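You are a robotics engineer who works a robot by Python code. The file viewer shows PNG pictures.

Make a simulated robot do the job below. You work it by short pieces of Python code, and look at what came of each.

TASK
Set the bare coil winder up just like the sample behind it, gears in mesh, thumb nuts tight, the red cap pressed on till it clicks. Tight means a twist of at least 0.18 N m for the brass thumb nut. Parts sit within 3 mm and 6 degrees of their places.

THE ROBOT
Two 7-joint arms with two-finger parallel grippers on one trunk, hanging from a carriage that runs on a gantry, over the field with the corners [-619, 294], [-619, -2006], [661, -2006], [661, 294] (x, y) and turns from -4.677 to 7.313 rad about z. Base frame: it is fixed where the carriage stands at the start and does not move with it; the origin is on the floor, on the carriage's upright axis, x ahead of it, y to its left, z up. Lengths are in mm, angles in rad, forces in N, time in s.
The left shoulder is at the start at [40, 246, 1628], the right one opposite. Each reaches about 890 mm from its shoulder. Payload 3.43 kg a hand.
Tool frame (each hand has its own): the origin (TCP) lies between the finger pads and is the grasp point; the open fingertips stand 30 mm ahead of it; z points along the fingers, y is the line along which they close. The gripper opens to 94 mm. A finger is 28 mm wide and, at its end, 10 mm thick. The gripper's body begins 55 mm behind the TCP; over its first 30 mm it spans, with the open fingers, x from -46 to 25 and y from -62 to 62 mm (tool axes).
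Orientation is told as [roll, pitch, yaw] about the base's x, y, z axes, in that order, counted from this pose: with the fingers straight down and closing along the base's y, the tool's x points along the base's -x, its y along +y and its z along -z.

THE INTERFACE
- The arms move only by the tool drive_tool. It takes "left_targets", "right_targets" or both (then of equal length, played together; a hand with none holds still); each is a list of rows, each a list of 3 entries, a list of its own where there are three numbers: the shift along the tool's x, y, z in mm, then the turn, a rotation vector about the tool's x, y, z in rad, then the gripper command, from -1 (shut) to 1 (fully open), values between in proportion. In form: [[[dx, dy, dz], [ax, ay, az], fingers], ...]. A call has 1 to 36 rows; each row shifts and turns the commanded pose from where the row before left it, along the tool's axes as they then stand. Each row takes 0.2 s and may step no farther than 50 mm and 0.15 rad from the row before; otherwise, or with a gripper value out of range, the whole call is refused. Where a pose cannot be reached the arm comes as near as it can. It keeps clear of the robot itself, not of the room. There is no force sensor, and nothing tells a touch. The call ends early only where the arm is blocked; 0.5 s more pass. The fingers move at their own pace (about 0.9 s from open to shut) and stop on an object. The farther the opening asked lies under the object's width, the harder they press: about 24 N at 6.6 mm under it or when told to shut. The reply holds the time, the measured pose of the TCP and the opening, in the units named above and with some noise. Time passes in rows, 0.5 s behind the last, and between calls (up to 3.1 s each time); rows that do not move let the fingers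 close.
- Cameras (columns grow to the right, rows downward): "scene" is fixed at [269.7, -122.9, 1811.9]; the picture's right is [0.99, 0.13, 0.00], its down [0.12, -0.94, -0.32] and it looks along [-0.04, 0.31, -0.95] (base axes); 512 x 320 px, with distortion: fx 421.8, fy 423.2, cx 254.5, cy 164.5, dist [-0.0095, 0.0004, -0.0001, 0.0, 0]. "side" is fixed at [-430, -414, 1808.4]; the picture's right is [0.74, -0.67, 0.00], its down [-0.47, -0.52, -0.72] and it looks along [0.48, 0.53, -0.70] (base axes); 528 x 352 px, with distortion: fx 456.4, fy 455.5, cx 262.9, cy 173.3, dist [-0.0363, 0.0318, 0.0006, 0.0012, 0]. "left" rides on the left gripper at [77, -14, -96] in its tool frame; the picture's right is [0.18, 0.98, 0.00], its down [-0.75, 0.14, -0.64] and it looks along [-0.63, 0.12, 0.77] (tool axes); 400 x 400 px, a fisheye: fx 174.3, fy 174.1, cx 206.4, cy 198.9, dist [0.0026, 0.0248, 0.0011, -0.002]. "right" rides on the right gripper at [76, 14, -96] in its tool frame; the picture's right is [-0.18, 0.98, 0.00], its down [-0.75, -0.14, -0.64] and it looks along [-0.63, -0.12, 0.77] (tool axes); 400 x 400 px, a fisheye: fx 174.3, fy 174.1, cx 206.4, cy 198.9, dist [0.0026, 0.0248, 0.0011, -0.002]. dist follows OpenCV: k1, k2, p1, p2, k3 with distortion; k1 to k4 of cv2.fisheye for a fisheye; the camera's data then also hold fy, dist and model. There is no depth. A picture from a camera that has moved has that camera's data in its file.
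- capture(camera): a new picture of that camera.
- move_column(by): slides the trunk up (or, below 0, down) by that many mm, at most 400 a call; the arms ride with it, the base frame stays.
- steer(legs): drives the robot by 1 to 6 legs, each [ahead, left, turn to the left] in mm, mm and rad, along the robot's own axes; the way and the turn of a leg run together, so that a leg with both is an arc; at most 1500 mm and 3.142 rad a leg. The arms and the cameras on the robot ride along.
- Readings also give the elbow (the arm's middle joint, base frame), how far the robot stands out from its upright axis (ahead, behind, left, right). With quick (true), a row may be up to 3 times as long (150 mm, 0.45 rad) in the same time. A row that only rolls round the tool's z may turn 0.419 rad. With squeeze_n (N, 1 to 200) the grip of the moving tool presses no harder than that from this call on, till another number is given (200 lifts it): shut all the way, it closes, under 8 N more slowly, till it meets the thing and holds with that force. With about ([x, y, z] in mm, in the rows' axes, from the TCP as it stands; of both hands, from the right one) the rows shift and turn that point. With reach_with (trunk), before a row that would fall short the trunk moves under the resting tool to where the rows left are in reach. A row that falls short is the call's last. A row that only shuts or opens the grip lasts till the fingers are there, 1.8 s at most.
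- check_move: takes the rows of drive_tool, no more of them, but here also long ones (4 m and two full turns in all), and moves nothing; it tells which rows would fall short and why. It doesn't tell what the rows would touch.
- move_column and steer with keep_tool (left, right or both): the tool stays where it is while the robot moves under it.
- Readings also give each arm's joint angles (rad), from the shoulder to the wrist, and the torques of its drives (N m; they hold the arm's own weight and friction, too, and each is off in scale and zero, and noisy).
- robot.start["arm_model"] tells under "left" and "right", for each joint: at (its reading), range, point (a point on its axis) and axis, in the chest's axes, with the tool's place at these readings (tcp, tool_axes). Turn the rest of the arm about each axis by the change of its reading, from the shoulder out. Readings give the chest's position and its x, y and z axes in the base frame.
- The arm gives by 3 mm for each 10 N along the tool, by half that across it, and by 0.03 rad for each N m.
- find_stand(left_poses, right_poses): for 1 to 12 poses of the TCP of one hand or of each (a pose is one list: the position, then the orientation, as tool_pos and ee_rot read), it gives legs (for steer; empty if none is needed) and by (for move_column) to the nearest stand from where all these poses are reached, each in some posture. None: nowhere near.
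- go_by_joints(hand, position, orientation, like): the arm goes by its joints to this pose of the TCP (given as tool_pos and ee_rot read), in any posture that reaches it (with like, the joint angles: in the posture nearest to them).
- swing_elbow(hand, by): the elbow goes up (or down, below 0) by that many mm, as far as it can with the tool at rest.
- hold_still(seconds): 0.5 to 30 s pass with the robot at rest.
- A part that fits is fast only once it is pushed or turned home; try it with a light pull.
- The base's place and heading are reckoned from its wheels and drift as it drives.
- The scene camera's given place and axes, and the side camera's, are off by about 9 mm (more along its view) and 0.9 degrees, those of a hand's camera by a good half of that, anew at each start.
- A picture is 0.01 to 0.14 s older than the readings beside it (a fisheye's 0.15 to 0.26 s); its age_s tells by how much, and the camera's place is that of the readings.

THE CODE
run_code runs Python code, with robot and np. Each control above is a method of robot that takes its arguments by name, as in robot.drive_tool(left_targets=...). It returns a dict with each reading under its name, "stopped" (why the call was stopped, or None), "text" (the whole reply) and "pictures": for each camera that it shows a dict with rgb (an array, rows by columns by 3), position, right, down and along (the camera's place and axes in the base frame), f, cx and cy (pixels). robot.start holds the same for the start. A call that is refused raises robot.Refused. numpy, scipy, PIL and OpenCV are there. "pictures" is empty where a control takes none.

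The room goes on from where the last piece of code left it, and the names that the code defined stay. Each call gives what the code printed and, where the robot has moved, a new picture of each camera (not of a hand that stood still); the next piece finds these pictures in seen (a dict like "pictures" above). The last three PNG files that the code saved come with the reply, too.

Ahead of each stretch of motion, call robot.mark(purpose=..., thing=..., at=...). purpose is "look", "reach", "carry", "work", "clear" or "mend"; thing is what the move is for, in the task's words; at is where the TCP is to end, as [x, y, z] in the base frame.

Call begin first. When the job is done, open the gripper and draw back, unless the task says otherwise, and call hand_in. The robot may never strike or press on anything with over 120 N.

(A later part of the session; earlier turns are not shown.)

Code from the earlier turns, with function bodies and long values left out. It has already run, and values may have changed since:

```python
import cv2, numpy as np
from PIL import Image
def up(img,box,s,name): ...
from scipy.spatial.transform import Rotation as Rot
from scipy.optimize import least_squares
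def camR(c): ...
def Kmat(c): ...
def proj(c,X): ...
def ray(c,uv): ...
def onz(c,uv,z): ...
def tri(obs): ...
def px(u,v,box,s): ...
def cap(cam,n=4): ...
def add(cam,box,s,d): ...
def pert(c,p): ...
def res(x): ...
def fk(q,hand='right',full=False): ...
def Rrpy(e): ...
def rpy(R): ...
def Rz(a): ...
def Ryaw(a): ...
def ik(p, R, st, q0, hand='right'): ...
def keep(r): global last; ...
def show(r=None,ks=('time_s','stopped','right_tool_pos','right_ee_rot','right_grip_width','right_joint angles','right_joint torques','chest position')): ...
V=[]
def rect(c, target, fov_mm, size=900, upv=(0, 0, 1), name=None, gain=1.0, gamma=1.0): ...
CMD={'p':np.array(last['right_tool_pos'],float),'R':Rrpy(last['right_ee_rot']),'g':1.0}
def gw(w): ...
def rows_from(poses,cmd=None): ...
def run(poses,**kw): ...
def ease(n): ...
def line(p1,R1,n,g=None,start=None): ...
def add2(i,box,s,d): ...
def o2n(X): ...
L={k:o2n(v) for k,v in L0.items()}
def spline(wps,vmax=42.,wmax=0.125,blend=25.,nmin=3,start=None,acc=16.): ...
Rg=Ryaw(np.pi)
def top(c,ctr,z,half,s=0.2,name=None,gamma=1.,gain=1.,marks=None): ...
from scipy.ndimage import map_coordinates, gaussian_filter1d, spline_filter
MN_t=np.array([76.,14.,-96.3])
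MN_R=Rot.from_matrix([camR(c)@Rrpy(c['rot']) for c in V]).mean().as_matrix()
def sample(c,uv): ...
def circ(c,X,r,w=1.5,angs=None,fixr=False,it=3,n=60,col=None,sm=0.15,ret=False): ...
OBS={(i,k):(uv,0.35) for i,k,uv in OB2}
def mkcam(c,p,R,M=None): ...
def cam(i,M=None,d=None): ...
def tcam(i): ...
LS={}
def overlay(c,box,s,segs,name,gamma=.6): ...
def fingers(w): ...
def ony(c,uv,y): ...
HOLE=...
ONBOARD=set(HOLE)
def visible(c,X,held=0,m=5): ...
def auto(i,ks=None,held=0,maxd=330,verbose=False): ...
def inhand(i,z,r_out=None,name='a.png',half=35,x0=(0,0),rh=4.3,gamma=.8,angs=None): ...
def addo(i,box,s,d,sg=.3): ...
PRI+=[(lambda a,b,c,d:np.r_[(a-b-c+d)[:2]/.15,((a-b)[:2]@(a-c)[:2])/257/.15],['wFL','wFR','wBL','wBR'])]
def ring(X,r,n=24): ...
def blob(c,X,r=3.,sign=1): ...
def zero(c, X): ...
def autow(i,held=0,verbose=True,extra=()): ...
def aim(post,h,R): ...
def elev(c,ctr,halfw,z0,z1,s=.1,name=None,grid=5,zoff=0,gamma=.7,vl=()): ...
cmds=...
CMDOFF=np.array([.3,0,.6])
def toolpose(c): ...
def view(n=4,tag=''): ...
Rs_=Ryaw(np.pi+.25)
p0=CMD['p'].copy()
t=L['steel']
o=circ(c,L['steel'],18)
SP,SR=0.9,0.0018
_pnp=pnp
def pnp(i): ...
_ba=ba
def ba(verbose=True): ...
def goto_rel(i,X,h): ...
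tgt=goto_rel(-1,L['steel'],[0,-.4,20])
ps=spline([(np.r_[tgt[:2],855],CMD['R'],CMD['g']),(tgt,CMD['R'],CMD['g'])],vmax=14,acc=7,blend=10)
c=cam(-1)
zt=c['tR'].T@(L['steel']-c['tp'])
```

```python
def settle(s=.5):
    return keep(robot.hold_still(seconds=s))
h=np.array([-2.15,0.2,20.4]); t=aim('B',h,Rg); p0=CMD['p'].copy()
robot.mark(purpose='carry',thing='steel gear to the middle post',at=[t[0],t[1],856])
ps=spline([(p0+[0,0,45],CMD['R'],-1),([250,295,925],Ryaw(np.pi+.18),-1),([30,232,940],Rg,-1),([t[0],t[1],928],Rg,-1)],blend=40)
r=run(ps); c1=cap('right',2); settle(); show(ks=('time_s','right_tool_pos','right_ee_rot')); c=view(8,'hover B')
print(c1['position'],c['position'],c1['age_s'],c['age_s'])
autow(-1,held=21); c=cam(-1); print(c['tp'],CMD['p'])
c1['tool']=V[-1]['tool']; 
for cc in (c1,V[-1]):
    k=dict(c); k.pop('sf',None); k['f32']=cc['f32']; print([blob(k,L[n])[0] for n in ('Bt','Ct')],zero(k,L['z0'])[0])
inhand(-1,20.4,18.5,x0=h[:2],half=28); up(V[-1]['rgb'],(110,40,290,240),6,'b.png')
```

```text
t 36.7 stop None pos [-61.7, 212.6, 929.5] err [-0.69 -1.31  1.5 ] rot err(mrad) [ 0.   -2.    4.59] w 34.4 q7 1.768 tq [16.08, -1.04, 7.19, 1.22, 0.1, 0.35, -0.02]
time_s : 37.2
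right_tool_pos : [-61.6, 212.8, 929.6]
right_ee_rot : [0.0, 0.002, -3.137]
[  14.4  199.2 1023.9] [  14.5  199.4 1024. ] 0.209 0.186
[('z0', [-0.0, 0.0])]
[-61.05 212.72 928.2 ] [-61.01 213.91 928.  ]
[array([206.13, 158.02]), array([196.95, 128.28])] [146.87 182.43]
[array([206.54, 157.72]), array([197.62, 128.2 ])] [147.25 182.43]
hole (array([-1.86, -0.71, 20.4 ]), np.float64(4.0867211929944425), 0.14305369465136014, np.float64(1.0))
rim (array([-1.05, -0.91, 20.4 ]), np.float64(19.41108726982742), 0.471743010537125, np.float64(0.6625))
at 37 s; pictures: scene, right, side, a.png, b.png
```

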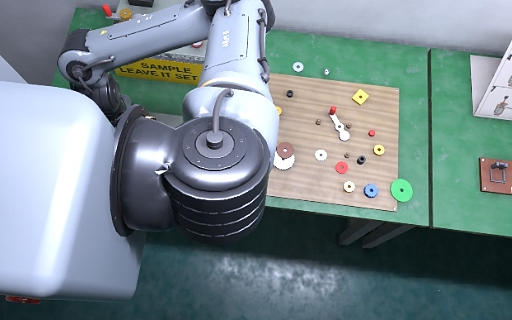

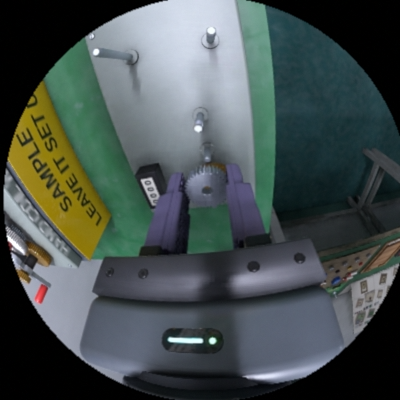

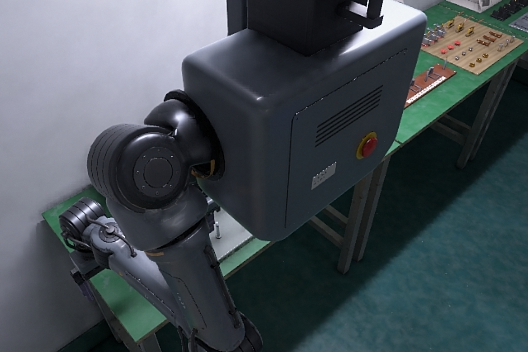

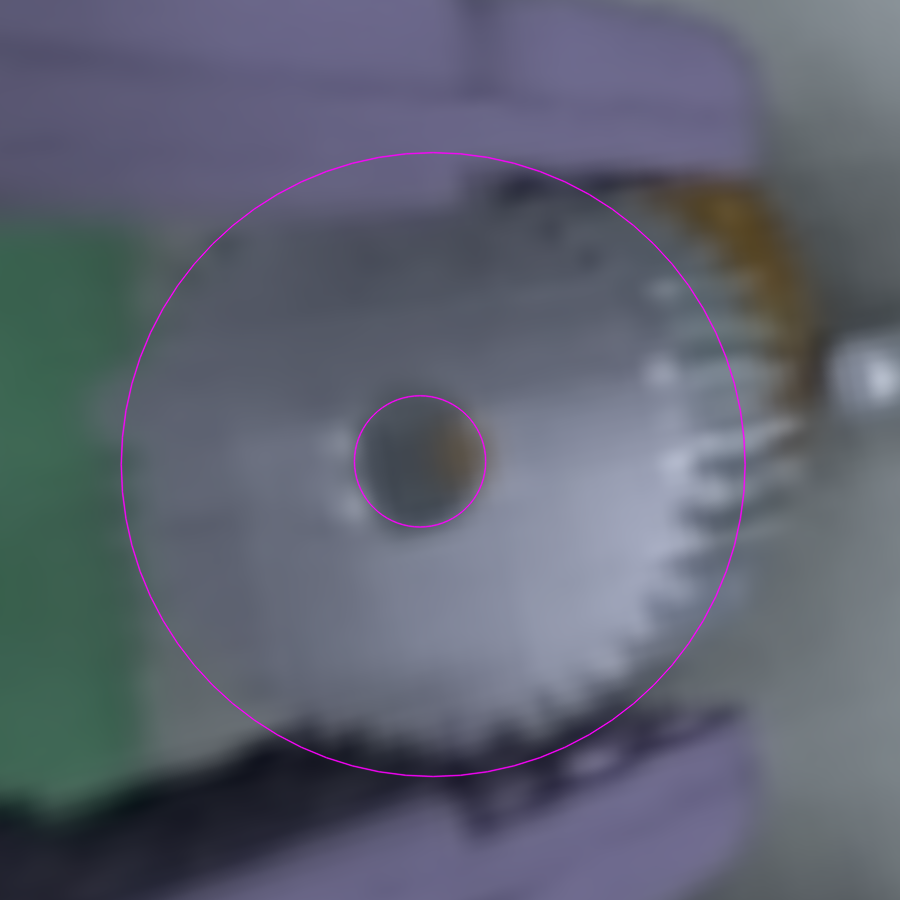

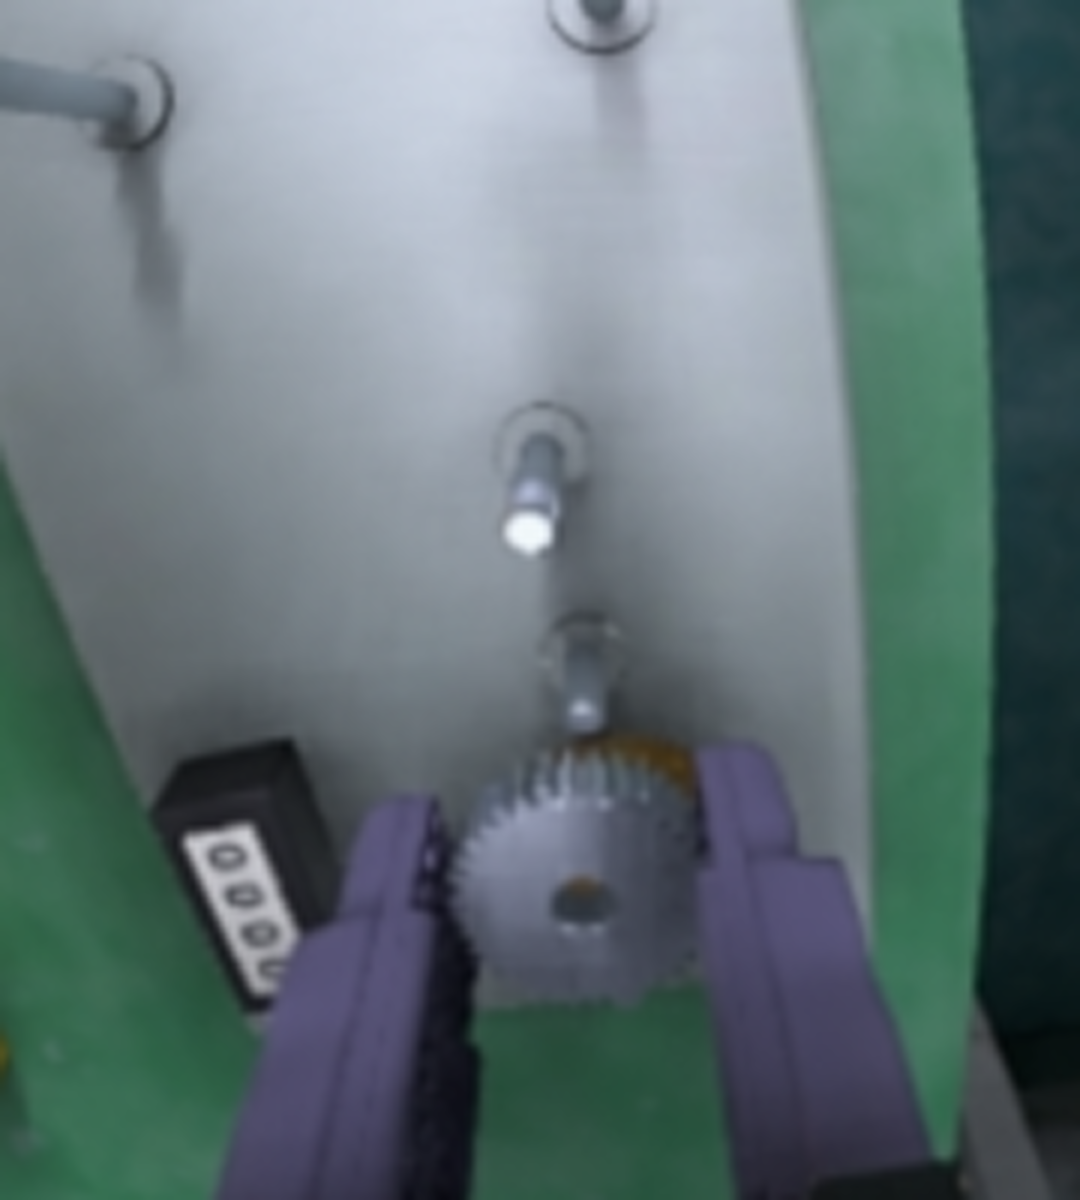

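```python
def ridge(c,X,r=8.6,w=1.6,angs=None,fixr=True):
    X=np.array(X,float).copy(); d=c['position'][:2]-X[:2]; a0=np.arctan2(d[1],d[0]); 
    steep=np.linalg.norm(d)/(c['position'][2]-X[2])
    angs=a0+np.linspace(-1,1,40)*(1.45 if steep>.15 else 2.3)
    e=np.c_[np.cos(angs),np.sin(angs),0*angs]
    for k in range(3):
        rr=r+np.arange(-w-1.5,w+1.501,.05); I=sample(c,proj(c,(X+e[:,None]*rr[None,:,None]).reshape(-1,3))).mean(1).reshape(len(angs),-1)
        g=gaussian_filter1d(I,.5/.05,axis=1,order=2,mode='nearest')[:,30:-30]/.05**2; j=g.argmax(1); gm=g.max(1); ok=(j>0)&(j<g.shape[1]-1)&(gm>3)
        if ok.sum()<15: return None
        E=(X[:2]+e[:,:2]*rr[30:-30][j][:,None])[ok]; wt=np.sqrt(gm[ok]/gm[ok].max())
        s=least_squares(lambda p:(np.linalg.norm(E-p[:2],axis=1)-(r if fixr else p[2]))*wt,np.r_[X[:2],r],loss='cauchy',f_scale=.2); X[:2]=s.x[:2]
    return X,s.x[2],np.median(np.abs(s.fun)),ok.mean()
for i,p in [(9,'C'),(10,'C'),(9,'B'),(10,'B'),(13,'E'),(13,'D'),(13,'C'),(7,'C'),(5,'E'),(5,'D')]:
    o=ridge(cam(i),np.r_[L[p+'b'][:2],823],fixr=False); print(i,p,None if o is None else (o[0]-L[p+'b'],round(o[1],2),round(o[2],2),o[3]))
up(V[13]['rgb'],(80,20,240,80),9,'a.png')
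```

```text
9 C (array([-0.01,  0.14,  1.22]), np.float64(8.81), np.float64(0.06), np.float64(1.0))
10 C (array([-0.04,  0.15,  1.22]), np.float64(8.85), np.float64(0.04), np.float64(1.0))
9 B (array([-0.12, -0.13,  1.2 ]), np.float64(8.88), np.float64(0.05), np.float64(1.0))
10 B (array([-0.42, -0.13,  1.2 ]), np.float64(9.14), np.float64(0.03), np.float64(1.0))
13 E (array([-0.2 , -0.15,  1.21]), np.float64(8.76), np.float64(0.04), np.float64(1.0))
13 D (array([-0.43, -1.08,  1.22]), np.float64(8.65), np.float64(0.06), np.float64(1.0))
13 C (array([ 0.28, -0.45,  1.22]), np.float64(8.48), np.float64(0.02), np.float64(1.0))
7 C (array([-0.27, -0.08,  1.22]), np.float64(8.67), np.float64(0.09), np.float64(1.0))
5 E (array([0.65, 0.04, 1.21]), np.float64(8.04), np.float64(0.08), np.float64(0.875))
5 D (array([0.23, 0.23, 1.22]), np.float64(8.95), np.float64(0.07), np.float64(0.825))
at 37 s; pictures: a.png
```

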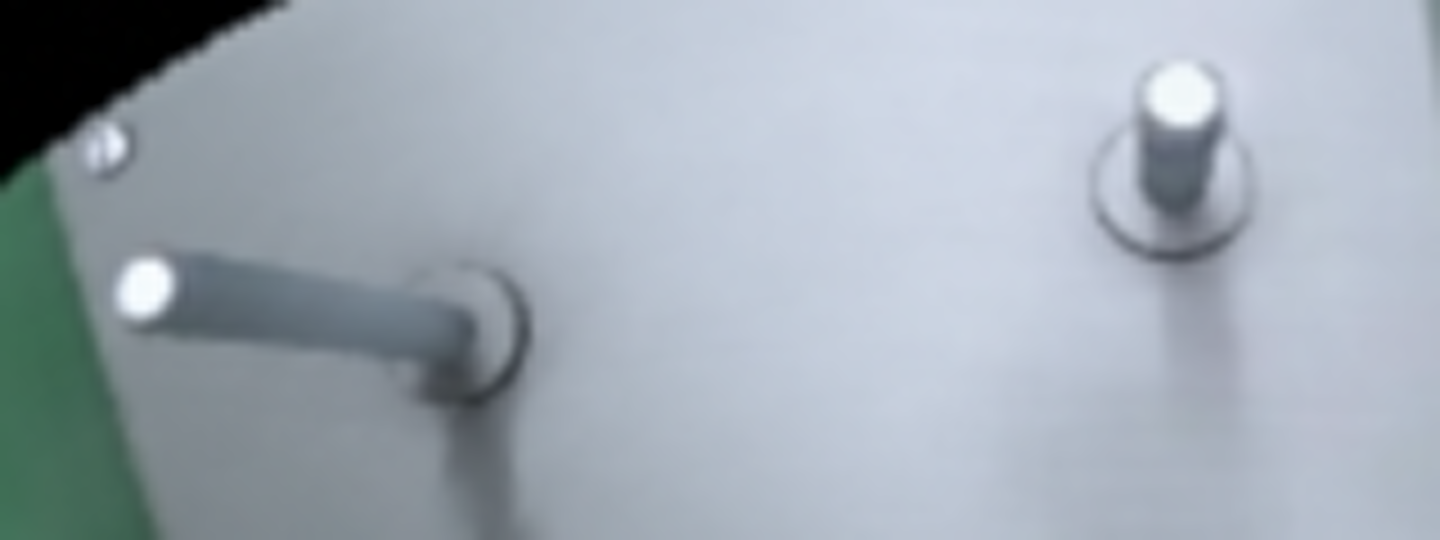

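```python
BAREC=set('BCDE'); BARE=set('BCDE')
def autow(i,held=0,verbose=True,extra=(),skip=()):
    i=i%len(V)
    for rep in range(2):
        c=cam(i); out=[]
        for k in [p+'t' for p in sorted(BARE)]+[p+'b' for p in sorted(BAREC)]+['wFL','wFR','wBL','wBR','sFL','z0','z1','z2','z3']+list(extra):
            if k in skip: continue
            if not visible(c,L[k],held,m=8 if k[1]=='b' else 3): continue
            d=L[k]-c['position']; D=np.linalg.norm(d)
            if k[1]=='t' and -d[2]/D<(.93 if k[0] in 'ACE' else .8): continue
            if D>280 or -d[2]/D<.6: continue
            if k[1]=='b':
                o=ridge(c,L[k],8.8)
                if o is None or o[2]>.15 or o[3]<.8: OBS.pop((i,k),None); continue
                uv,a=proj(c,o[0])[0],99
            else: uv,a=zero(c,L[k]) if k[0]=='z' else blob(c,L[k],3.)
            if uv is None: continue
            e=uv-proj(c,L[k])[0]
            if a>(30 if k[1]=='t' else 18) and np.linalg.norm(e)<(3 if rep==0 else 1.2): OBS[i,k]=(uv,.2 if k[0]=='z' else .3); out.append((k,e.round(1).tolist()))
            else: OBS.pop((i,k),None)
        pnp(i)
        if verbose and rep: print(out)
addo(13,(80,20),9,dict(Dt=(146,289),Et=(1180,95),wBR=(103,150)),.25)
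addo(13,(110,40),6,dict(Ct=(528,530)),.25)
for k,p in dict(z1=(243,896),z2=(259,936)).items(): OBS[13,k]=(zero(cam(13),L[k])[0],.25)
pnp(13)
for i in (5,6,7,8,9,10,13):
    for p in 'BCDE':
        c=cam(i)
        if not visible(c,L[p+'b'],29 if i<13 else 19,8): continue
        o=ridge(c,L[p+'b'],8.8)
        if o and o[2]<.12 and o[3]>.8: OBS[i,p+'b']=(proj(c,o[0])[0],.25); print(i,p,(o[0]-L[p+'b'])[:2],end='; ')
print(); ba()
for n in ['Ab','At','Ag','Bb','Bt','Cb','Ct','Db','Dt','Eb','Et']: print(n,L[n],LS[n])
def teeth(c,X,r,angs_rng,Ns,dr=(-.6,0,.6),name=None):
    out={}
    a=np.concatenate([np.arange(a0,a1,.004) for a0,a1 in angs_rng]); I=0
    for d in dr: I=I+sample(c,proj(c,np.array(X)+np.c_[(r+d)*np.cos(a),(r+d)*np.sin(a),0*a])).mean(1)/len(dr)
    for N in Ns:
        hp=I-gaussian_filter1d(I,2*np.pi/N/.004*.7,mode='nearest'); z=(hp*np.exp(1j*N*a)).mean()*2
        out[N]=(round(abs(z),2),round(np.angle(z)/2/np.pi,3))   # bright peak at angle 2*pi*phase/N
    return out
def polar(c,X,r0,r1,name=None,s=.05,W=1440,gamma=.8):
    a=np.arange(W)/W*2*np.pi-np.pi; r=np.arange(r1,r0,-s)
    pts=np.array(X)+np.stack([r[:,None]*np.cos(a),r[:,None]*np.sin(a),0*r[:,None]*a],-1)
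    I=sample(c,proj(c,pts.reshape(-1,3))).reshape(len(r),W,3); im=(np.clip(I/255,0,1)**gamma*255).astype(np.uint8)
    return im
Xa=L['Ag']
for rng in [[(-.6,.6)],[(-1.4,-.6)],[(.6,1.4)],[(-2.7,-1.5)],[(-2.7,2.2)]]:
    print(rng,teeth(cam(10),Xa,27.7,rng,range(53,60)))
hs=np.array([-2.15,-.7,20.4])
for rng in [[(-.6,.6)],[(-1.4,-.6)],[(.6,1.3)],[(-2.2,-1.4)],[(-2.2,1.3)]]:
    print(rng,teeth(tcam(13),hs,17.7,rng,range(33,40)))
Image.fromarray(np.vstack([polar(cam(10),Xa,23,33),polar(tcam(13),hs,13,23),polar(tcam(12),hs+[0,1.1,0],13,23),polar(cam(11),L['steel'],13,23)])).save('a.png')
```

```text
5 D [-0.09  0.53]; 5 E [-0.62  0.27]; 6 C [0.14 0.22]; 7 B [-0.42  0.07]; 7 C [-0.21  0.1 ]; 8 B [-0.51  0.02]; 8 C [-0.1   0.11]; 9 B [-0.26 -0.04]; 9 C [0.06 0.19]; 10 B [-0.29 -0.11]; 10 C [0.01 0.19]; 13 B [-0.43 -0.63]; 13 C [-0.04 -0.19]; 13 D [ 0.29 -0.06]; 13 E [ 0.54 -0.1 ]; 
rms 0.53 mount [6.05 1.27 2.73] [ 2.99  2.6  -2.89] sd [0.75 0.75 1.09] [1.24 1.36 1.46]
9 seat A [0.37 0.3  0.32] [-0.57  0.11  0.47] px 0.12 []
10 released brass [ 0.08  0.29 -0.79] [ 0.25  0.54 -0.3 ] px 0.17 []
11 hover steel [-2.32 -0.77 -0.1 ] [ 0.47  0.81 -0.33] px 0.05 []
12 grasp steel [0.01 0.85 0.25] [-0.04 -0.08  0.18] px 0.02 []
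13 hover B [ 0.04 -0.31 -0.35] [ 0.01 -1.13  0.72] px 0.11 []
Ab [-109.51  213.43  822.27] [0.79 0.76 1.17]
At [-109.5   213.47  875.36] [0.79 0.76 1.15]
Ag [-109.56  213.15  834.72] [0.84 0.78 1.33]
Bb [-63.42 213.4  822.28] [0.74 0.73 1.16]
Bt [-63.37 213.46 850.14] [0.74 0.74 1.19]
Cb [-19.43 213.42 822.28] [0.72 0.72 1.16]
Ct [-19.44 213.39 877.83] [0.72 0.73 1.21]
Db [ 65.97 273.56 822.26] [0.7  0.7  1.16]
Dt [ 65.96 273.58 889.76] [0.7  0.71 1.17]
Eb [ 60.71 188.24 822.31] [0.74 0.74 1.16]
Et [ 60.72 188.25 865.59] [0.74 0.74 1.36]
[(-0.6, 0.6)] {53: (np.float64(8.82), np.float64(-0.053)), 54: (np.float64(10.6), np.float64(-0.029)), 55: (np.float64(11.83), np.float64(-0.01)), 56: (np.float64(12.19), np.float64(0.007)), 57: (np.float64(11.54), np.float64(0.024)), 58: (np.float64(9.94), np.float64(0.041)), 59: (np.float64(7.68), np.float64(0.064))}
[(-1.4, -0.6)] {53: (np.float64(6.73), np.float64(-0.465)), 54: (np.float64(7.66), np.float64(0.389)), 55: (np.float64(8.26), np.float64(0.241)), 56: (np.float64(8.49), np.float64(0.092)), 57: (np.float64(8.31), np.float64(-0.057)), 58: (np.float64(7.77), np.float64(-0.206)), 59: (np.float64(6.91), np.float64(-0.353))}
[(0.6, 1.4)] {53: (np.float64(4.47), np.float64(-0.403)), 54: (np.float64(5.1), np.float64(-0.267)), 55: (np.float64(5.51), np.float64(-0.127)), 56: (np.float64(5.65), np.float64(0.014)), 57: (np.float64(5.52), np.float64(0.155)), 58: (np.float64(5.12), np.float64(0.294)), 59: (np.float64(4.52), np.float64(0.431))}
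[(-2.7, -1.5)] {53: (np.float64(0.39), np.float64(0.172)), 54: (np.float64(1.09), np.float64(-0.153)), 55: (np.float64(1.69), np.float64(-0.486)), 56: (np.float64(2.04), np.float64(0.18)), 57: (np.float64(2.09), np.float64(-0.156)), 58: (np.float64(1.83), np.float64(-0.493)), 59: (np.float64(1.33), np.float64(0.166))}
[(-2.7, 2.2)] {53: (np.float64(1.12), np.float64(-0.175)), 54: (np.float64(1.4), np.float64(-0.106)), 55: (np.float64(3.22), np.float64(0.007)), 56: (np.float64(6.05), np.float64(0.046)), 57: (np.float64(4.86), np.float64(0.02)), 58: (np.float64(1.68), np.float64(-0.004)), 59: (np.float64(0.67), np.float64(0.062))}
[(-0.6, 0.6)] {33: (np.float64(10.72), np.float64(-0.443)), 34: (np.float64(11.08), np.float64(-0.462)), 35: (np.float64(10.62), np.float64(-0.484)), 36: (np.float64(9.54), np.float64(0.488)), 37: (np.float64(8.22), np.float64(0.451)), 38: (np.float64(7.07), np.float64(0.406)), 39: (np.float64(6.31), np.float64(0.358))}
[(-1.4, -0.6)] {33: (np.float64(7.34), np.float64(-0.166)), 34: (np.float64(7.43), np.float64(-0.322)), 35: (np.float64(7.15), np.float64(-0.477)), 36: (np.float64(6.57), np.float64(0.369)), 37: (np.float64(5.73), np.float64(0.218)), 38: (np.float64(4.75), np.float64(0.069)), 39: (np.float64(3.7), np.float64(-0.075))}
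[(0.6, 1.3)] {33: (np.float64(2.67), np.float64(0.087)), 34: (np.float64(3.09), np.float64(0.252)), 35: (np.float64(3.36), np.float64(0.411)), 36: (np.float64(3.46), np.float64(-0.432)), 37: (np.float64(3.38), np.float64(-0.276)), 38: (np.float64(3.14), np.float64(-0.122)), 39: (np.float64(2.75), np.float64(0.031))}
[(-2.2, -1.4)] {33: (np.float64(3.67), np.float64(0.017)), 34: (np.float64(3.57), np.float64(-0.285)), 35: (np.float64(3.43), np.float64(0.415)), 36: (np.float64(3.22), np.float64(0.119)), 37: (np.float64(2.95), np.float64(-0.173)), 38: (np.float64(2.63), np.float64(-0.462)), 39: (np.float64(2.26), np.float64(0.253))}
[(-2.2, 1.3)] {33: (np.float64(2.74), np.float64(-0.32)), 34: (np.float64(5.29), np.float64(-0.415)), 35: (np.float64(6.46), np.float64(0.495)), 36: (np.float64(4.62), np.float64(0.442)), 37: (np.float64(2.37), np.float64(0.438)), 38: (np.float64(1.74), np.float64(0.375)), 39: (np.float64(1.97), np.float64(0.265))}
at 37 s; pictures: a.png
```

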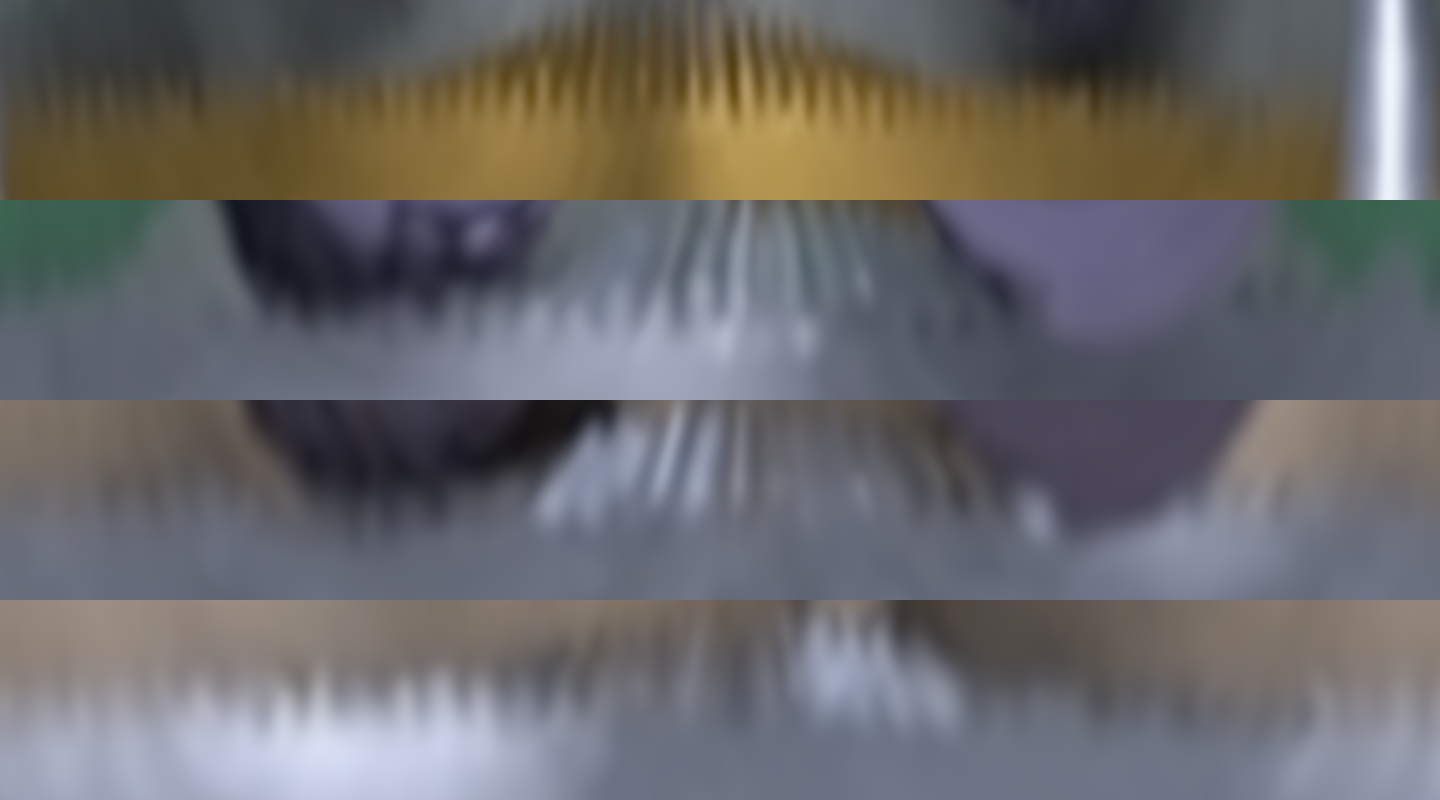

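```python
def tphase(c,X,r,N,step=.35,win=.3):
    a=np.arange(-np.pi-1,np.pi+1,.004); out=[]
    def prof(rad): return sample(c,proj(c,np.array(X)+np.c_[rad*np.cos(a),rad*np.sin(a),0*a]))
    I=(prof(r-.5)+prof(r)+prof(r+.5))/3; body=prof(r-3)
    lo=gaussian_filter1d(I,2*np.pi/N/.004*.7,axis=0); d=gaussian_filter1d(body,2*np.pi/N/.004*.7,axis=0)-lo
    sgn=d/np.maximum(np.linalg.norm(d,axis=1,keepdims=True),1e-6); hp=((I-lo)*sgn).sum(1)
    for a0 in np.arange(-np.pi,np.pi,step):
        w=np.exp(-.5*((a-a0)/(win/1.5))**2); z=(hp*w*np.exp(1j*N*a)).sum()/w.sum()*2
        out.append((a0,abs(z),np.angle(z)/2/np.pi))
    return np.array(out)
c=cam(11); o=circ(c,L['steel'],4.3); print(o)
for nm,cc,X in [('V11',c,o[0]),('V13',tcam(13),hs),('V12',tcam(12),hs+[0,1.1,0])]:
    for N in (35,36):
        t=tphase(cc,X,17.8,N); print(nm,N,' '.join('%.1f:%.2f(%d)'%(a,p,m) for a,m,p in t if m>2.5))
t=tphase(cam(10),Xa,27.8,56); print(' '.join('%.1f:%.2f(%d)'%(a,p,m) for a,m,p in t if m>2.5))
t=tphase(cam(3),L['blue'],16,32); print('blue32',' '.join('%.1f:%.2f(%d)'%(a,p,m) for a,m,p in t if m>2.5))
t=tphase(cam(3),L['blue'],16,33); print('blue33',' '.join('%.1f:%.2f(%d)'%(a,p,m) for a,m,p in t if m>2.5))
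```

```text
(array([364.41, 340.85, 815.53]), np.float64(4.401917865552423), 0.1017204330628192, np.float64(1.0))
V11 35 -3.1:-0.42(8) -2.8:-0.48(7) -2.4:0.45(7) -2.1:0.37(15) -1.7:0.32(21) -1.4:0.27(21) -1.0:0.23(20) -0.7:0.18(13) -0.3:0.14(5) 0.0:-0.00(2) 0.4:-0.06(5) 0.7:-0.13(9) 1.1:-0.14(11) 1.4:-0.21(4) 1.8:-0.27(5) 2.1:-0.23(4) 2.5:-0.29(5) 2.8:-0.38(7)
V11 36 -3.1:0.08(8) -2.8:0.07(7) -2.4:0.07(7) -2.1:0.05(16) -1.7:0.04(22) -1.4:0.05(21) -1.0:0.06(21) -0.7:0.06(13) -0.3:0.07(5) 0.0:0.01(3) 0.4:0.01(5) 0.7:-0.01(10) 1.1:0.02(11) 1.4:0.00(5) 1.8:0.01(4) 2.1:0.10(4) 2.5:0.11(5) 2.8:0.07(7)
V13 35 -3.1:-0.17(3) -2.1:0.39(6) -1.7:0.45(7) -1.4:0.45(7) -1.0:-0.47(12) -0.7:-0.47(15) -0.3:-0.49(26) 0.0:0.50(26) 0.4:-0.39(9) 0.7:-0.45(3) 1.1:0.40(5) 1.4:-0.46(4)
V13 36 -3.1:0.34(2) -2.1:0.08(5) -1.7:0.16(6) -1.4:0.24(7) -1.0:0.37(11) -0.7:0.43(15) -0.3:0.46(26) 0.0:0.49(25) 0.4:-0.35(8) 0.7:-0.35(4) 1.1:-0.42(5) 1.4:-0.25(3)
V12 35 -2.8:-0.30(3) -2.4:-0.31(5) -2.1:-0.41(4) -1.7:-0.44(5) -1.4:-0.45(6) -1.0:-0.49(7) -0.7:0.42(15) -0.3:-0.15(3) 0.0:-0.07(12) 0.4:-0.15(2) 0.7:0.21(3) 1.1:0.37(10) 1.4:-0.37(5) 1.8:-0.02(3) 2.1:0.10(6)
V12 36 -2.8:0.27(3) -2.4:0.30(5) -2.1:0.26(4) -1.7:0.29(5) -1.4:0.33(6) -1.0:0.36(8) -0.7:0.31(14) -0.3:-0.09(3) 0.0:-0.08(11) 0.4:-0.11(2) 0.7:0.36(2) 1.1:-0.46(9) 1.4:-0.16(3) 2.1:0.43(5)
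-3.1:-0.29(4) -1.4:0.12(7) -1.0:0.09(14) -0.7:0.09(16) -0.3:0.00(13) 0.0:0.01(26) 0.4:0.02(27) 0.7:0.02(17) 1.1:0.01(7) 1.4:0.01(5) 1.8:0.04(4) 2.8:-0.39(7)
blue32 -3.1:-0.01(75) -2.8:-0.00(81) -2.4:0.01(86) -2.1:0.01(76) -1.7:0.02(60) -1.4:0.07(33) -1.0:0.47(4) 0.7:-0.17(7) 1.1:-0.08(21) 1.4:-0.03(37) 1.8:-0.01(55) 2.1:0.00(66) 2.5:-0.00(74) 2.8:-0.00(75)
blue33 -3.1:0.49(74) -2.8:-0.44(78) -2.4:-0.38(84) -2.1:-0.33(75) -1.7:-0.27(58) -1.4:-0.17(30) -1.0:0.32(2) 0.7:-0.03(6) 1.1:0.11(20) 1.4:0.20(35) 1.8:0.28(54) 2.1:0.34(65) 2.5:0.39(73) 2.8:0.44(74)
at 37 s; pictures: none, as the robot has not moved
```

```python
def tfit(c,X,r,N,rngs,verbose=True):
    X=np.array(X,float)
    for it in range(4):
        t=tphase(c,X,r,N,step=.2); m=np.zeros(len(t),bool)
        for a0,a1 in rngs: m|=(t[:,0]>=a0)&(t[:,0]<=a1)
        t=t[m&(t[:,1]>2)]; w=np.sqrt(np.minimum(t[:,1],12)); p0=np.angle((w*np.exp(2j*np.pi*t[:,2])).sum())/2/np.pi
        d=(t[:,2]-p0+.5)%1-.5; A=np.c_[np.ones(len(t)),-np.sin(t[:,0])*N/2/np.pi/r,np.cos(t[:,0])*N/2/np.pi/r]
        Aw=np.vstack([A*w[:,None]/3/.04,[[0,1/1.5,0],[0,0,1/.3]]]); x=np.linalg.lstsq(Aw,np.r_[d*w/3/.04,0,0],rcond=None)[0]
        X[:2]+=x[1:]*[1,.3]
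    return X,round(p0+x[0],3),round(float(np.std(d-A@x)),3)
print(tfit(tcam(13),hs,17.8,36,[(-2.2,-.3),(.6,1.4)]))
print(tfit(tcam(13),hs,17.3,36,[(-2.2,-.3),(.6,1.4)]))
print(tfit(tcam(12),hs+[0,1.1,0],17.8,36,[(-2.9,-1),(1,2.2)]))
print(tfit(cam(11),o[0],17.8,36,[(-3.2,3.2)]),o[0])
print(tfit(cam(10),Xa,27.8,56,[(-2.6,2.2)]),Xa)
for i in (5,6,7,8): print(tfit(tcam(i),[1.8,-.6,22.2],27.8,56,[(-1.6,1.4)]),circ(tcam(i),[1.8,-.6,22.2],4.3)[0])
c=cam(12); print(c['tR'].T@(L['steel']-c['tp']), circ(tcam(12),hs+[0,1.1,0],4.6)[0],circ(tcam(13),hs,4.2)[0])
```

```text
(array([-2.65, -0.26, 20.4 ]), np.float64(0.352), 0.034)
(array([-2.72, -0.35, 20.4 ]), np.float64(0.381), 0.036)
(array([-2.57,  0.67, 20.4 ]), np.float64(0.438), 0.096)
(array([364.44, 340.79, 815.53]), np.float64(0.048), 0.027) [364.41 340.85 815.53]
(array([-109.4 ,  212.97,  834.72]), np.float64(0.089), 0.017) [-109.56  213.15  834.72]
(array([ 1.36, -0.33, 22.2 ]), np.float64(-0.1), 0.014) [ 1.71 -0.39 22.2 ]
(array([ 1.41, -0.52, 22.2 ]), np.float64(-0.064), 0.023) [ 1.83 -0.56 22.2 ]
(array([ 1.42, -0.45, 22.2 ]), np.float64(-0.075), 0.012) [ 1.88 -0.9  22.2 ]
(array([ 1.41, -0.49, 22.2 ]), np.float64(-0.067), 0.019) [ 2.51 -0.19 22.2 ]
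[-2.44  0.34 20.29] [-2.35  0.74 20.4 ] [-2.1  -0.38 20.4 ]
at 37 s; pictures: none, as the robot has not moved
```

```python
def goto2(i,X,h,Rnew):
    """command position for a new commanded orientation"""
    c=cam(i); Ract=Rnew@V[i]['cmdR'].T@c['tR']; return V[i]['cmd']+(np.array(X)-Ract@np.array(h,float)-c['tp'])
Rm=Ryaw(np.pi-.028); h=np.array([-2.4,-.4,30.4])
tgt=goto2(-1,np.r_[L['Bb'][:2],838],h,Rm); print(tgt)
ps=spline([(tgt+[0,0,18],Rm,-1)],vmax=16,acc=8)
ps=ps+[(tgt+[0,0,z],Rm,-1) for z in (14,10,6,2.5,0)]
r=run(ps); settle(); c=view(8,'on B'); autow(-1,held=20,skip=('Bt','Bb')); c=cam(-1); print(c['tp'],c['tp']+c['tR']@h)
top(c,L['Bb']+[-10,0,0],c['tp'][2]-20.4,(45,30),.075,'a.png',gamma=.7,marks=[(*L['Bb'][:2],4),(*L['Bb'][:2],19)]);
```

```text
[-61.09 213.83 868.2 ]
t 39.5 stop None pos [-59.8, 212.1, 868.9] err [ 1.29 -1.73  0.7 ] rot err(mrad) [-4.84  6.13  3.42] w 34.4 q7 1.642 tq [14.95, -2.75, 6.34, 1.38, 0.1, 0.14, -0.04]
[('Cb', [-0.1, 0.1]), ('Db', [0.1, 0.1]), ('Eb', [0.0, -0.2])]
[-59.9  213.17 868.27] [-62.45 213.53 837.88]
at 40 s; pictures: scene, right, side, a.png
```

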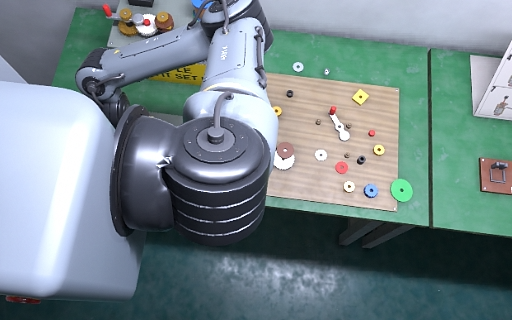

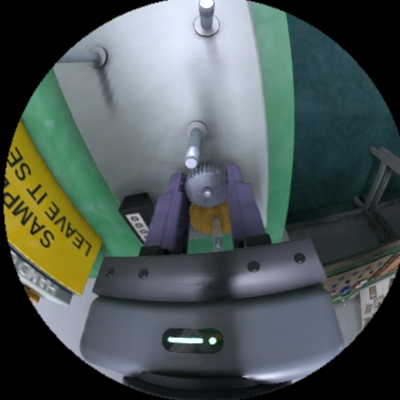

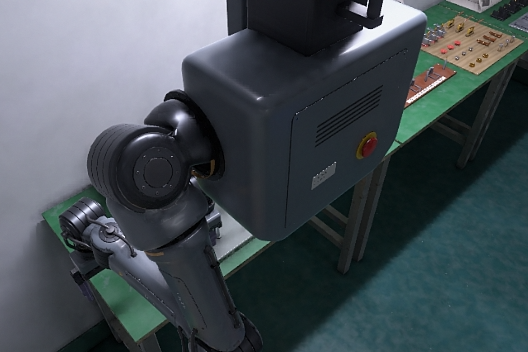

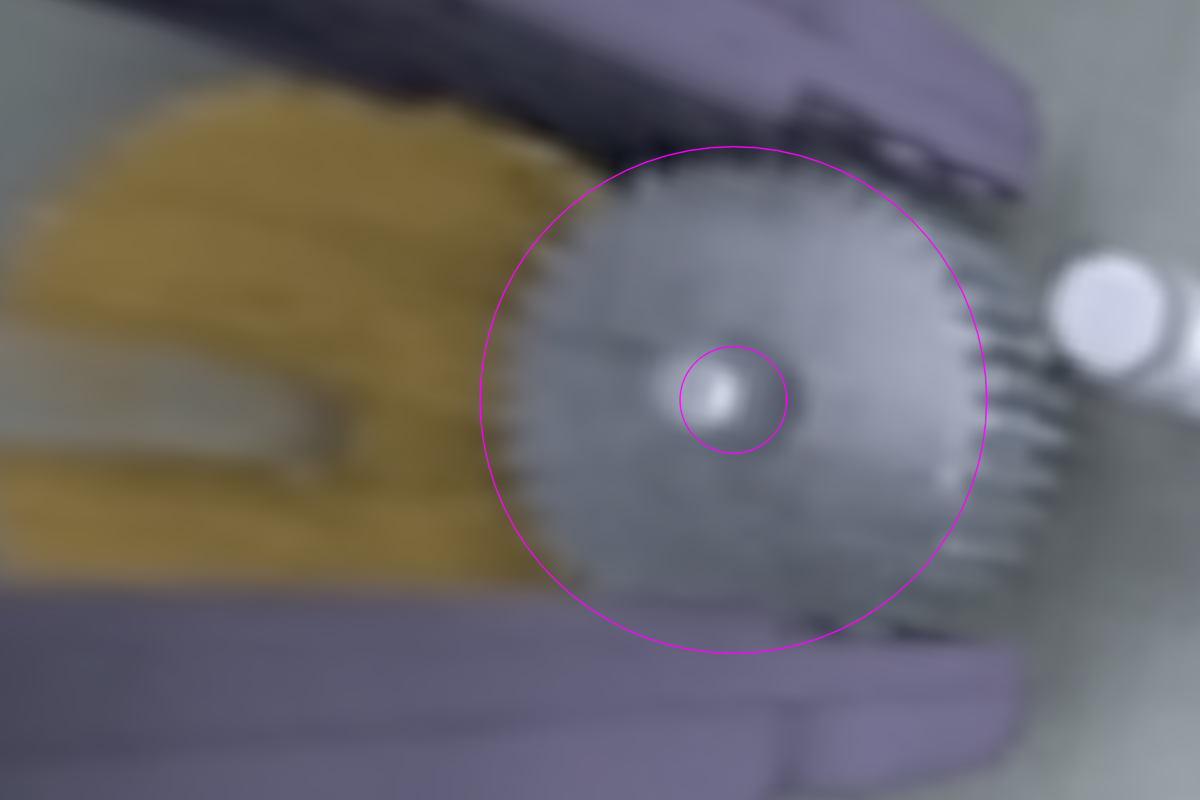

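```python
tgt=CMD['p']+[-.3,0,-13.0]
ps=spline([(tgt,Rm,-1)],vmax=3,acc=3)
r=run(ps); settle(); c=view(8,'seat B'); autow(-1,held=20,skip=('Bt','Bb')); c=cam(-1); print(c['tp'],c['tp']+c['tR']@h)
print(tfit(tcam(-1),[-2.5,-.4,20.4],17.8,36,[(-2.2,-.3),(.6,1.4)]))
top(c,L['Bb']+[-10,0,0],c['tp'][2]-20.4,(45,30),.075,'a.png',gamma=.7,marks=[(*L['Bb'][:2],4),(*L['Bb'][:2],19),(*L['Ab'][:2],29)]);
```

```text
t 41.4 stop None pos [-60.5, 211.6, 855.3] err [ 0.89 -2.23  0.1 ] rot err(mrad) [-2.84  6.08  3.42] w 34.4 q7 1.62 tq [14.4, -2.08, 6.18, 1.42, 0.07, 0.25, 0.04]
[('Cb', [-0.1, 0.1]), ('Db', [0.0, 0.1]), ('Eb', [0.1, -0.2])]
[-61.11 213.19 855.72] [-63.64 213.59 825.33]
(array([-3.24, -0.82, 20.4 ]), np.float64(-0.405), 0.069)
at 42 s; pictures: scene, right, side, a.png
```

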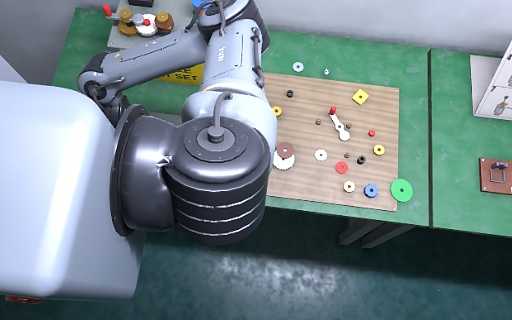

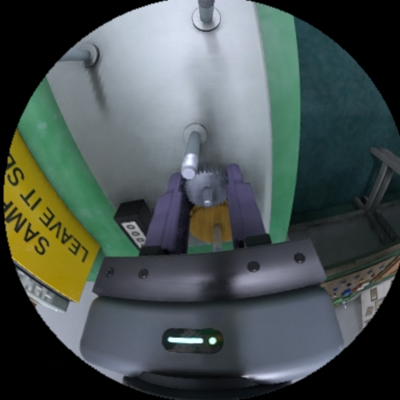

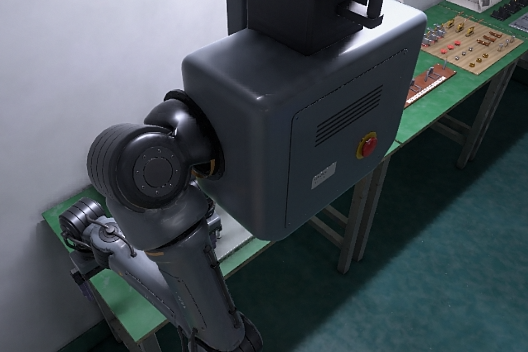

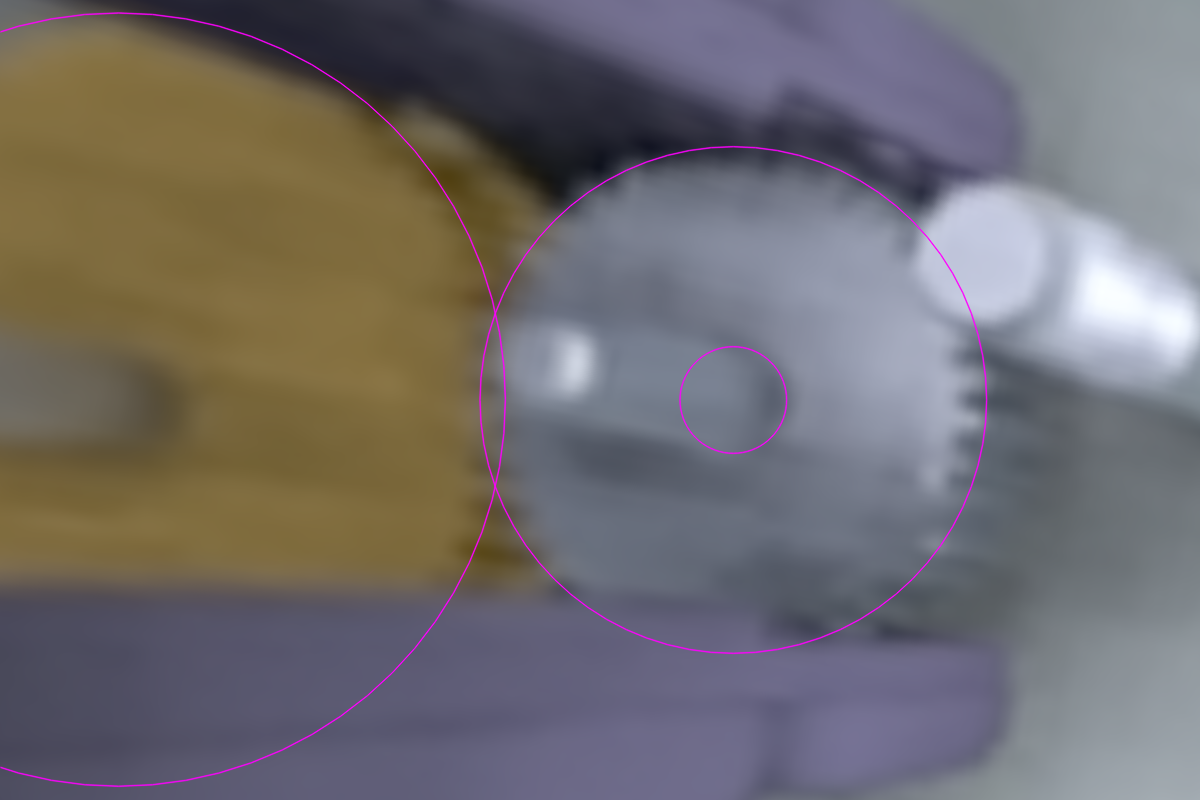

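```python
BAREC.discard('B'); BARE.discard('B')
robot.mark(purpose='clear',thing='steel gear',at=[-61,213,925])
p0=CMD['p'].copy(); r=run([(p0,Rm,gw(46))])
t=L['spS']; print(t)
robot.mark(purpose='reach',thing='short black spacer',at=[t[0],t[1],835])
ps=spline([(p0+[0,0,72],Rm,gw(46)),([30,262,940],Rg,gw(32)),([190,358,925],Rg,gw(32)),([t[0],t[1],868],Rg,gw(32))],blend=36)
r=run(ps); settle(); c=view(6,'hover spS')
HOLE['spS']=4.3
print(auto(-1,verbose=True)); ba()
c=cam(-1); print(c['tp'],L['spS'])
top(c,L['spS'],L['spS'][2],30,.075,'a.png',gamma=.6,marks=[(*L['spS'][:2],4.3),(*L['spS'][:2],8.8)]);
```

```text
t 42.7 stop None pos [-62.0, 211.8, 856.9] err [-0.61 -2.03  1.7 ] rot err(mrad) [-0.08 -3.    4.41] w 46.3 q7 1.625 tq [15.54, -2.38, 6.36, 1.36, -0.11, 0.26, 0.03]
[305.99 428.35 811.83]
t 46.2 stop None pos [307.1, 428.7, 868.9] err [1.11 0.35 0.9 ] rot err(mrad) [-5.    0.   -0.59] w 32.1 q7 0.67 tq [18.72, 4.25, 5.45, -1.2, 0.0, 0.17, 0.08]
brownB [-0.29 -0.84  0.  ] 2.45 0.13 1.0 False
spS [0.47 0.26 0.  ] 2.37 0.15 1.0 False
w2 [-0.06  0.04  0.  ] 4.13 0.14 1.0 True
['w2']
rms 0.52 mount [6.17 1.23 2.83] [ 3.13  2.56 -3.33] sd [0.74 0.74 1.09] [1.23 1.35 1.39]
12 grasp steel [-0.17  0.9   0.33] [-0.05 -0.08  0.22] px 0.02 []
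13 hover B [-0.02 -0.39 -0.26] [-0.15 -1.22  0.72] px 0.1 []
14 on B [ 0.43  0.09 -0.19] [ 0.12 -0.07 -0.08] px 0.06 []
15 seat B [-0.11  0.34 -0.16] [ 0.09  0.1  -0.03] px 0.04 []
16 hover spS [ 0.59 -0.2  -0.38] [-0.18 -0.12 -0.21] px 0.03 []
[307.14 428.14 868.15] [305.89 428.4  811.86]
at 47 s; pictures: scene, right, side, a.png
```

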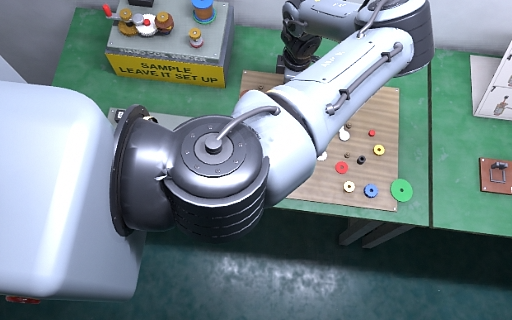

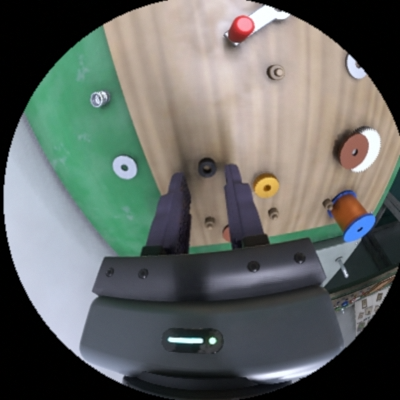

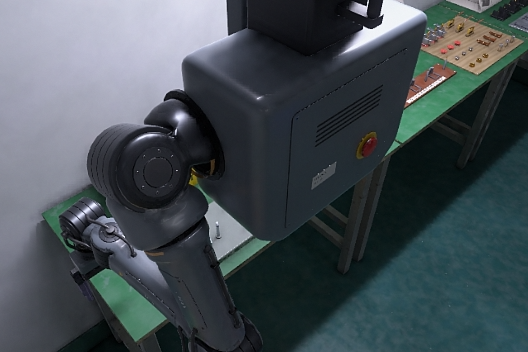

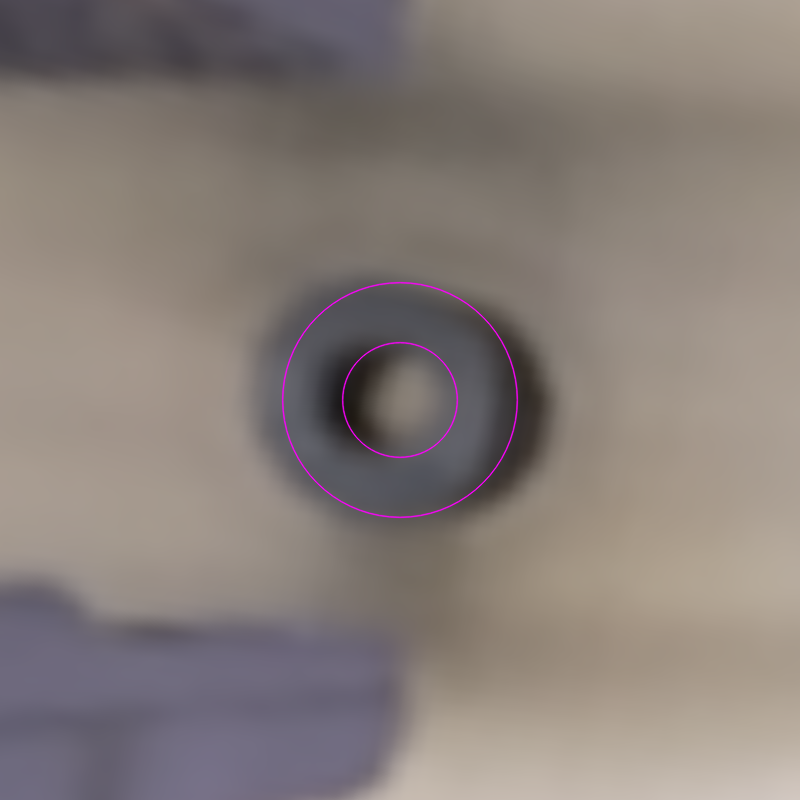

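```python
ZB=805.3
def cyl(c,X,r,h,w=1.3,far=1.35,near=1.1,topnear=True,verbose=True,z0=None,fixr=False):
    """upright cylinder standing on z0: fit x,y,r,h from far top rim, near top rim, near bottom rim"""
    z0=ZB if z0 is None else z0
    p=np.array([X[0],X[1],r,h],float)
    for it in range(3):
        d=c['position'][:2]-p[:2]; a0=np.arctan2(d[1],d[0]); ob=[]
        for kind,angs in (('t',a0+np.pi+np.linspace(-far,far,40)),('t',a0+np.linspace(-.8,.8,20)),('b',a0+np.linspace(-near,near,30))):
            if kind=='t' and len(angs)==20 and not topnear: continue
            z=z0+(p[3] if kind=='t' else 0); e=np.c_[np.cos(angs),np.sin(angs),0*angs]; rr=p[2]+np.arange(-w-.5,w+.501,.05)
            pts=np.r_[p[:2],z]+e[:,None]*rr[None,:,None]; uv=proj(c,pts.reshape(-1,3)); I=sample(c,uv).reshape(len(angs),-1,3)
            g=np.linalg.norm(gaussian_filter1d(I,3,axis=1,order=1,mode='nearest'),axis=2)[:,10:-10]; j=g.argmax(1); ok=(j>0)&(j<g.shape[1]-1)
            u=uv.reshape(len(angs),-1,2)[np.arange(len(angs)),j+10][ok]
            if len(u): ob.append((kind,u))
        def f(q): return np.concatenate([np.linalg.norm(np.atleast_2d(onz(c,u,z0+(q[3] if k=='t' else 0)))[:,:2]-q[:2],axis=1)-q[2] for k,u in ob]+[[(q[2]-r)*(10 if fixr else .05),(q[3]-h)*.05]])
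        s=least_squares(f,p,loss='cauchy',f_scale=.25); p=s.x
    if verbose: print('cyl',p,round(float(np.median(np.abs(s.fun))),2),[len(u) for k,u in ob])
    return p
p=cyl(cam(-1),L['spS'],8.9,10)
print(circ(cam(-1),[p[0],p[1],ZB+p[3]],4.4,angs=np.linspace(1.7,4.6,30),fixr=True))
cyl(cam(3),L['spL'],8.9,20); cyl(cam(4),L['spL'],8.9,20); cyl(cam(4),L['red'],16,4); cyl(cam(4),L['w1'],15,4); cyl(cam(12),L['w1'],15,4);cyl(cam(12),L['red'],16,4)
print(L['spL'],L['red'],L['w1'])
```

```text
cyl [305.02 428.44   9.     8.71] 0.1 [40, 17, 30]
(array([305.36, 428.33, 814.01]), 4.4, 0.0959462289054518, np.float64(1.0))
cyl [502.93 262.62   8.88  19.03] 0.06 [40, 20, 30]
cyl [502.94 262.66   8.87  19.33] 0.05 [40, 20, 30]
cyl [456.1  241.17  16.3   -0.01] 0.05 [40, 18, 29]
cyl [400.92 266.24  15.17   3.22] 0.06 [40, 20, 13]
cyl [399.81 262.42  15.44  -0.28] 0.11 [40, 20, 2]
cyl [456.49 238.19  16.09   2.95] 0.05 [40, 20, 26]
[502.69 262.07 825.47] [456.41 239.22 809.53] [401.57 265.52 809.6 ]
at 47 s; pictures: none, as the robot has not moved
```

```python
L['spS']=np.array([305.15,428.4,814.3]); OBS[len(V)-1,'spS']=(proj(cam(-1),L['spS'])[0],.25)
def descend_close(tgt,R=None,w=None,**kw):
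    R=CMD['R'] if R is None else R; g=CMD['g'] if w is None else gw(w); p0=CMD['p']
    ps=spline([(np.r_[tgt[:2],.45*tgt[2]+.55*p0[2]],R,g),(tgt,R,g)],vmax=14,acc=7,blend=10)
    ps.append((tgt,R,-1)); return run(ps,**kw)
tgt=goto_rel(-1,L['spS'],[0,-.4,21]); print(tgt)
r=descend_close(tgt); c=view(4,'grasp spS'); ONBOARD.discard('spS'); auto(-1,held=9); c=cam(-1); zt=c['tR'].T@(L['spS']-c['tp']); print(c['tp'],zt)
assert 12<last['right_grip_width']<19
t=aim('C',[0,-.4,21],Rg); p0=CMD['p'].copy()
robot.mark(purpose='carry',thing='short black spacer to the spindle post',at=[t[0],t[1],855])
ps=spline([(p0+[0,0,40],Rg,-1),([200,345,925],Rg,-1),([50,255,942],Rg,-1),([t[0],t[1],936],Rg,-1)],blend=40)
r=run(ps); settle(); c=view(8,'hover C'); autow(-1,held=9); c=cam(-1); print(c['tp'],CMD['p'])
inhand(-1,zt[2],8.9,x0=zt[:2],half=20,gamma=.6); up(V[-1]['rgb'],(130,80,280,220),7,'b.png')
```

```text
[303.97 428.31 835.15]
t 48.7 stop None pos [303.9, 429.3, 837.3] err [-0.07  0.99  2.15] rot err(mrad) [-2.   -2.   -1.41] w 16.9 q7 0.646 tq [17.55, 5.79, 3.91, -1.1, -0.41, 0.32, 0.01]
[304.38 429.75 836.31] [ 0.75  1.29 22.02]
t 51.7 stop None pos [-17.5, 212.4, 935.1] err [ 1.89 -0.58 -0.9 ] rot err(mrad) [-4.   -1.   -1.59] w 16.9 q7 1.763 tq [15.32, -0.54, 6.23, 1.07, 0.08, 0.17, -0.04]
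[('Dt', [-0.3, 0.0]), ('Et', [0.1, 0.0]), ('Cb', [0.4, -0.1]), ('Db', [-0.3, 0.2]), ('Eb', [-0.2, -0.1]), ('wFR', [-0.0, 0.2]), ('wBR', [0.4, -0.2])]
[-18.1  212.15 935.51] [-19.39 212.98 936.  ]
hole (array([-0.03,  0.12, 22.02]), np.float64(4.850120975186251), 0.22358693116305056, np.float64(0.8))
rim (array([-0.15, -0.92, 22.02]), np.float64(8.00293201638831), 0.095008042178085, np.float64(0.6375))
at 52 s; pictures: scene, right, side, a.png, b.png
```

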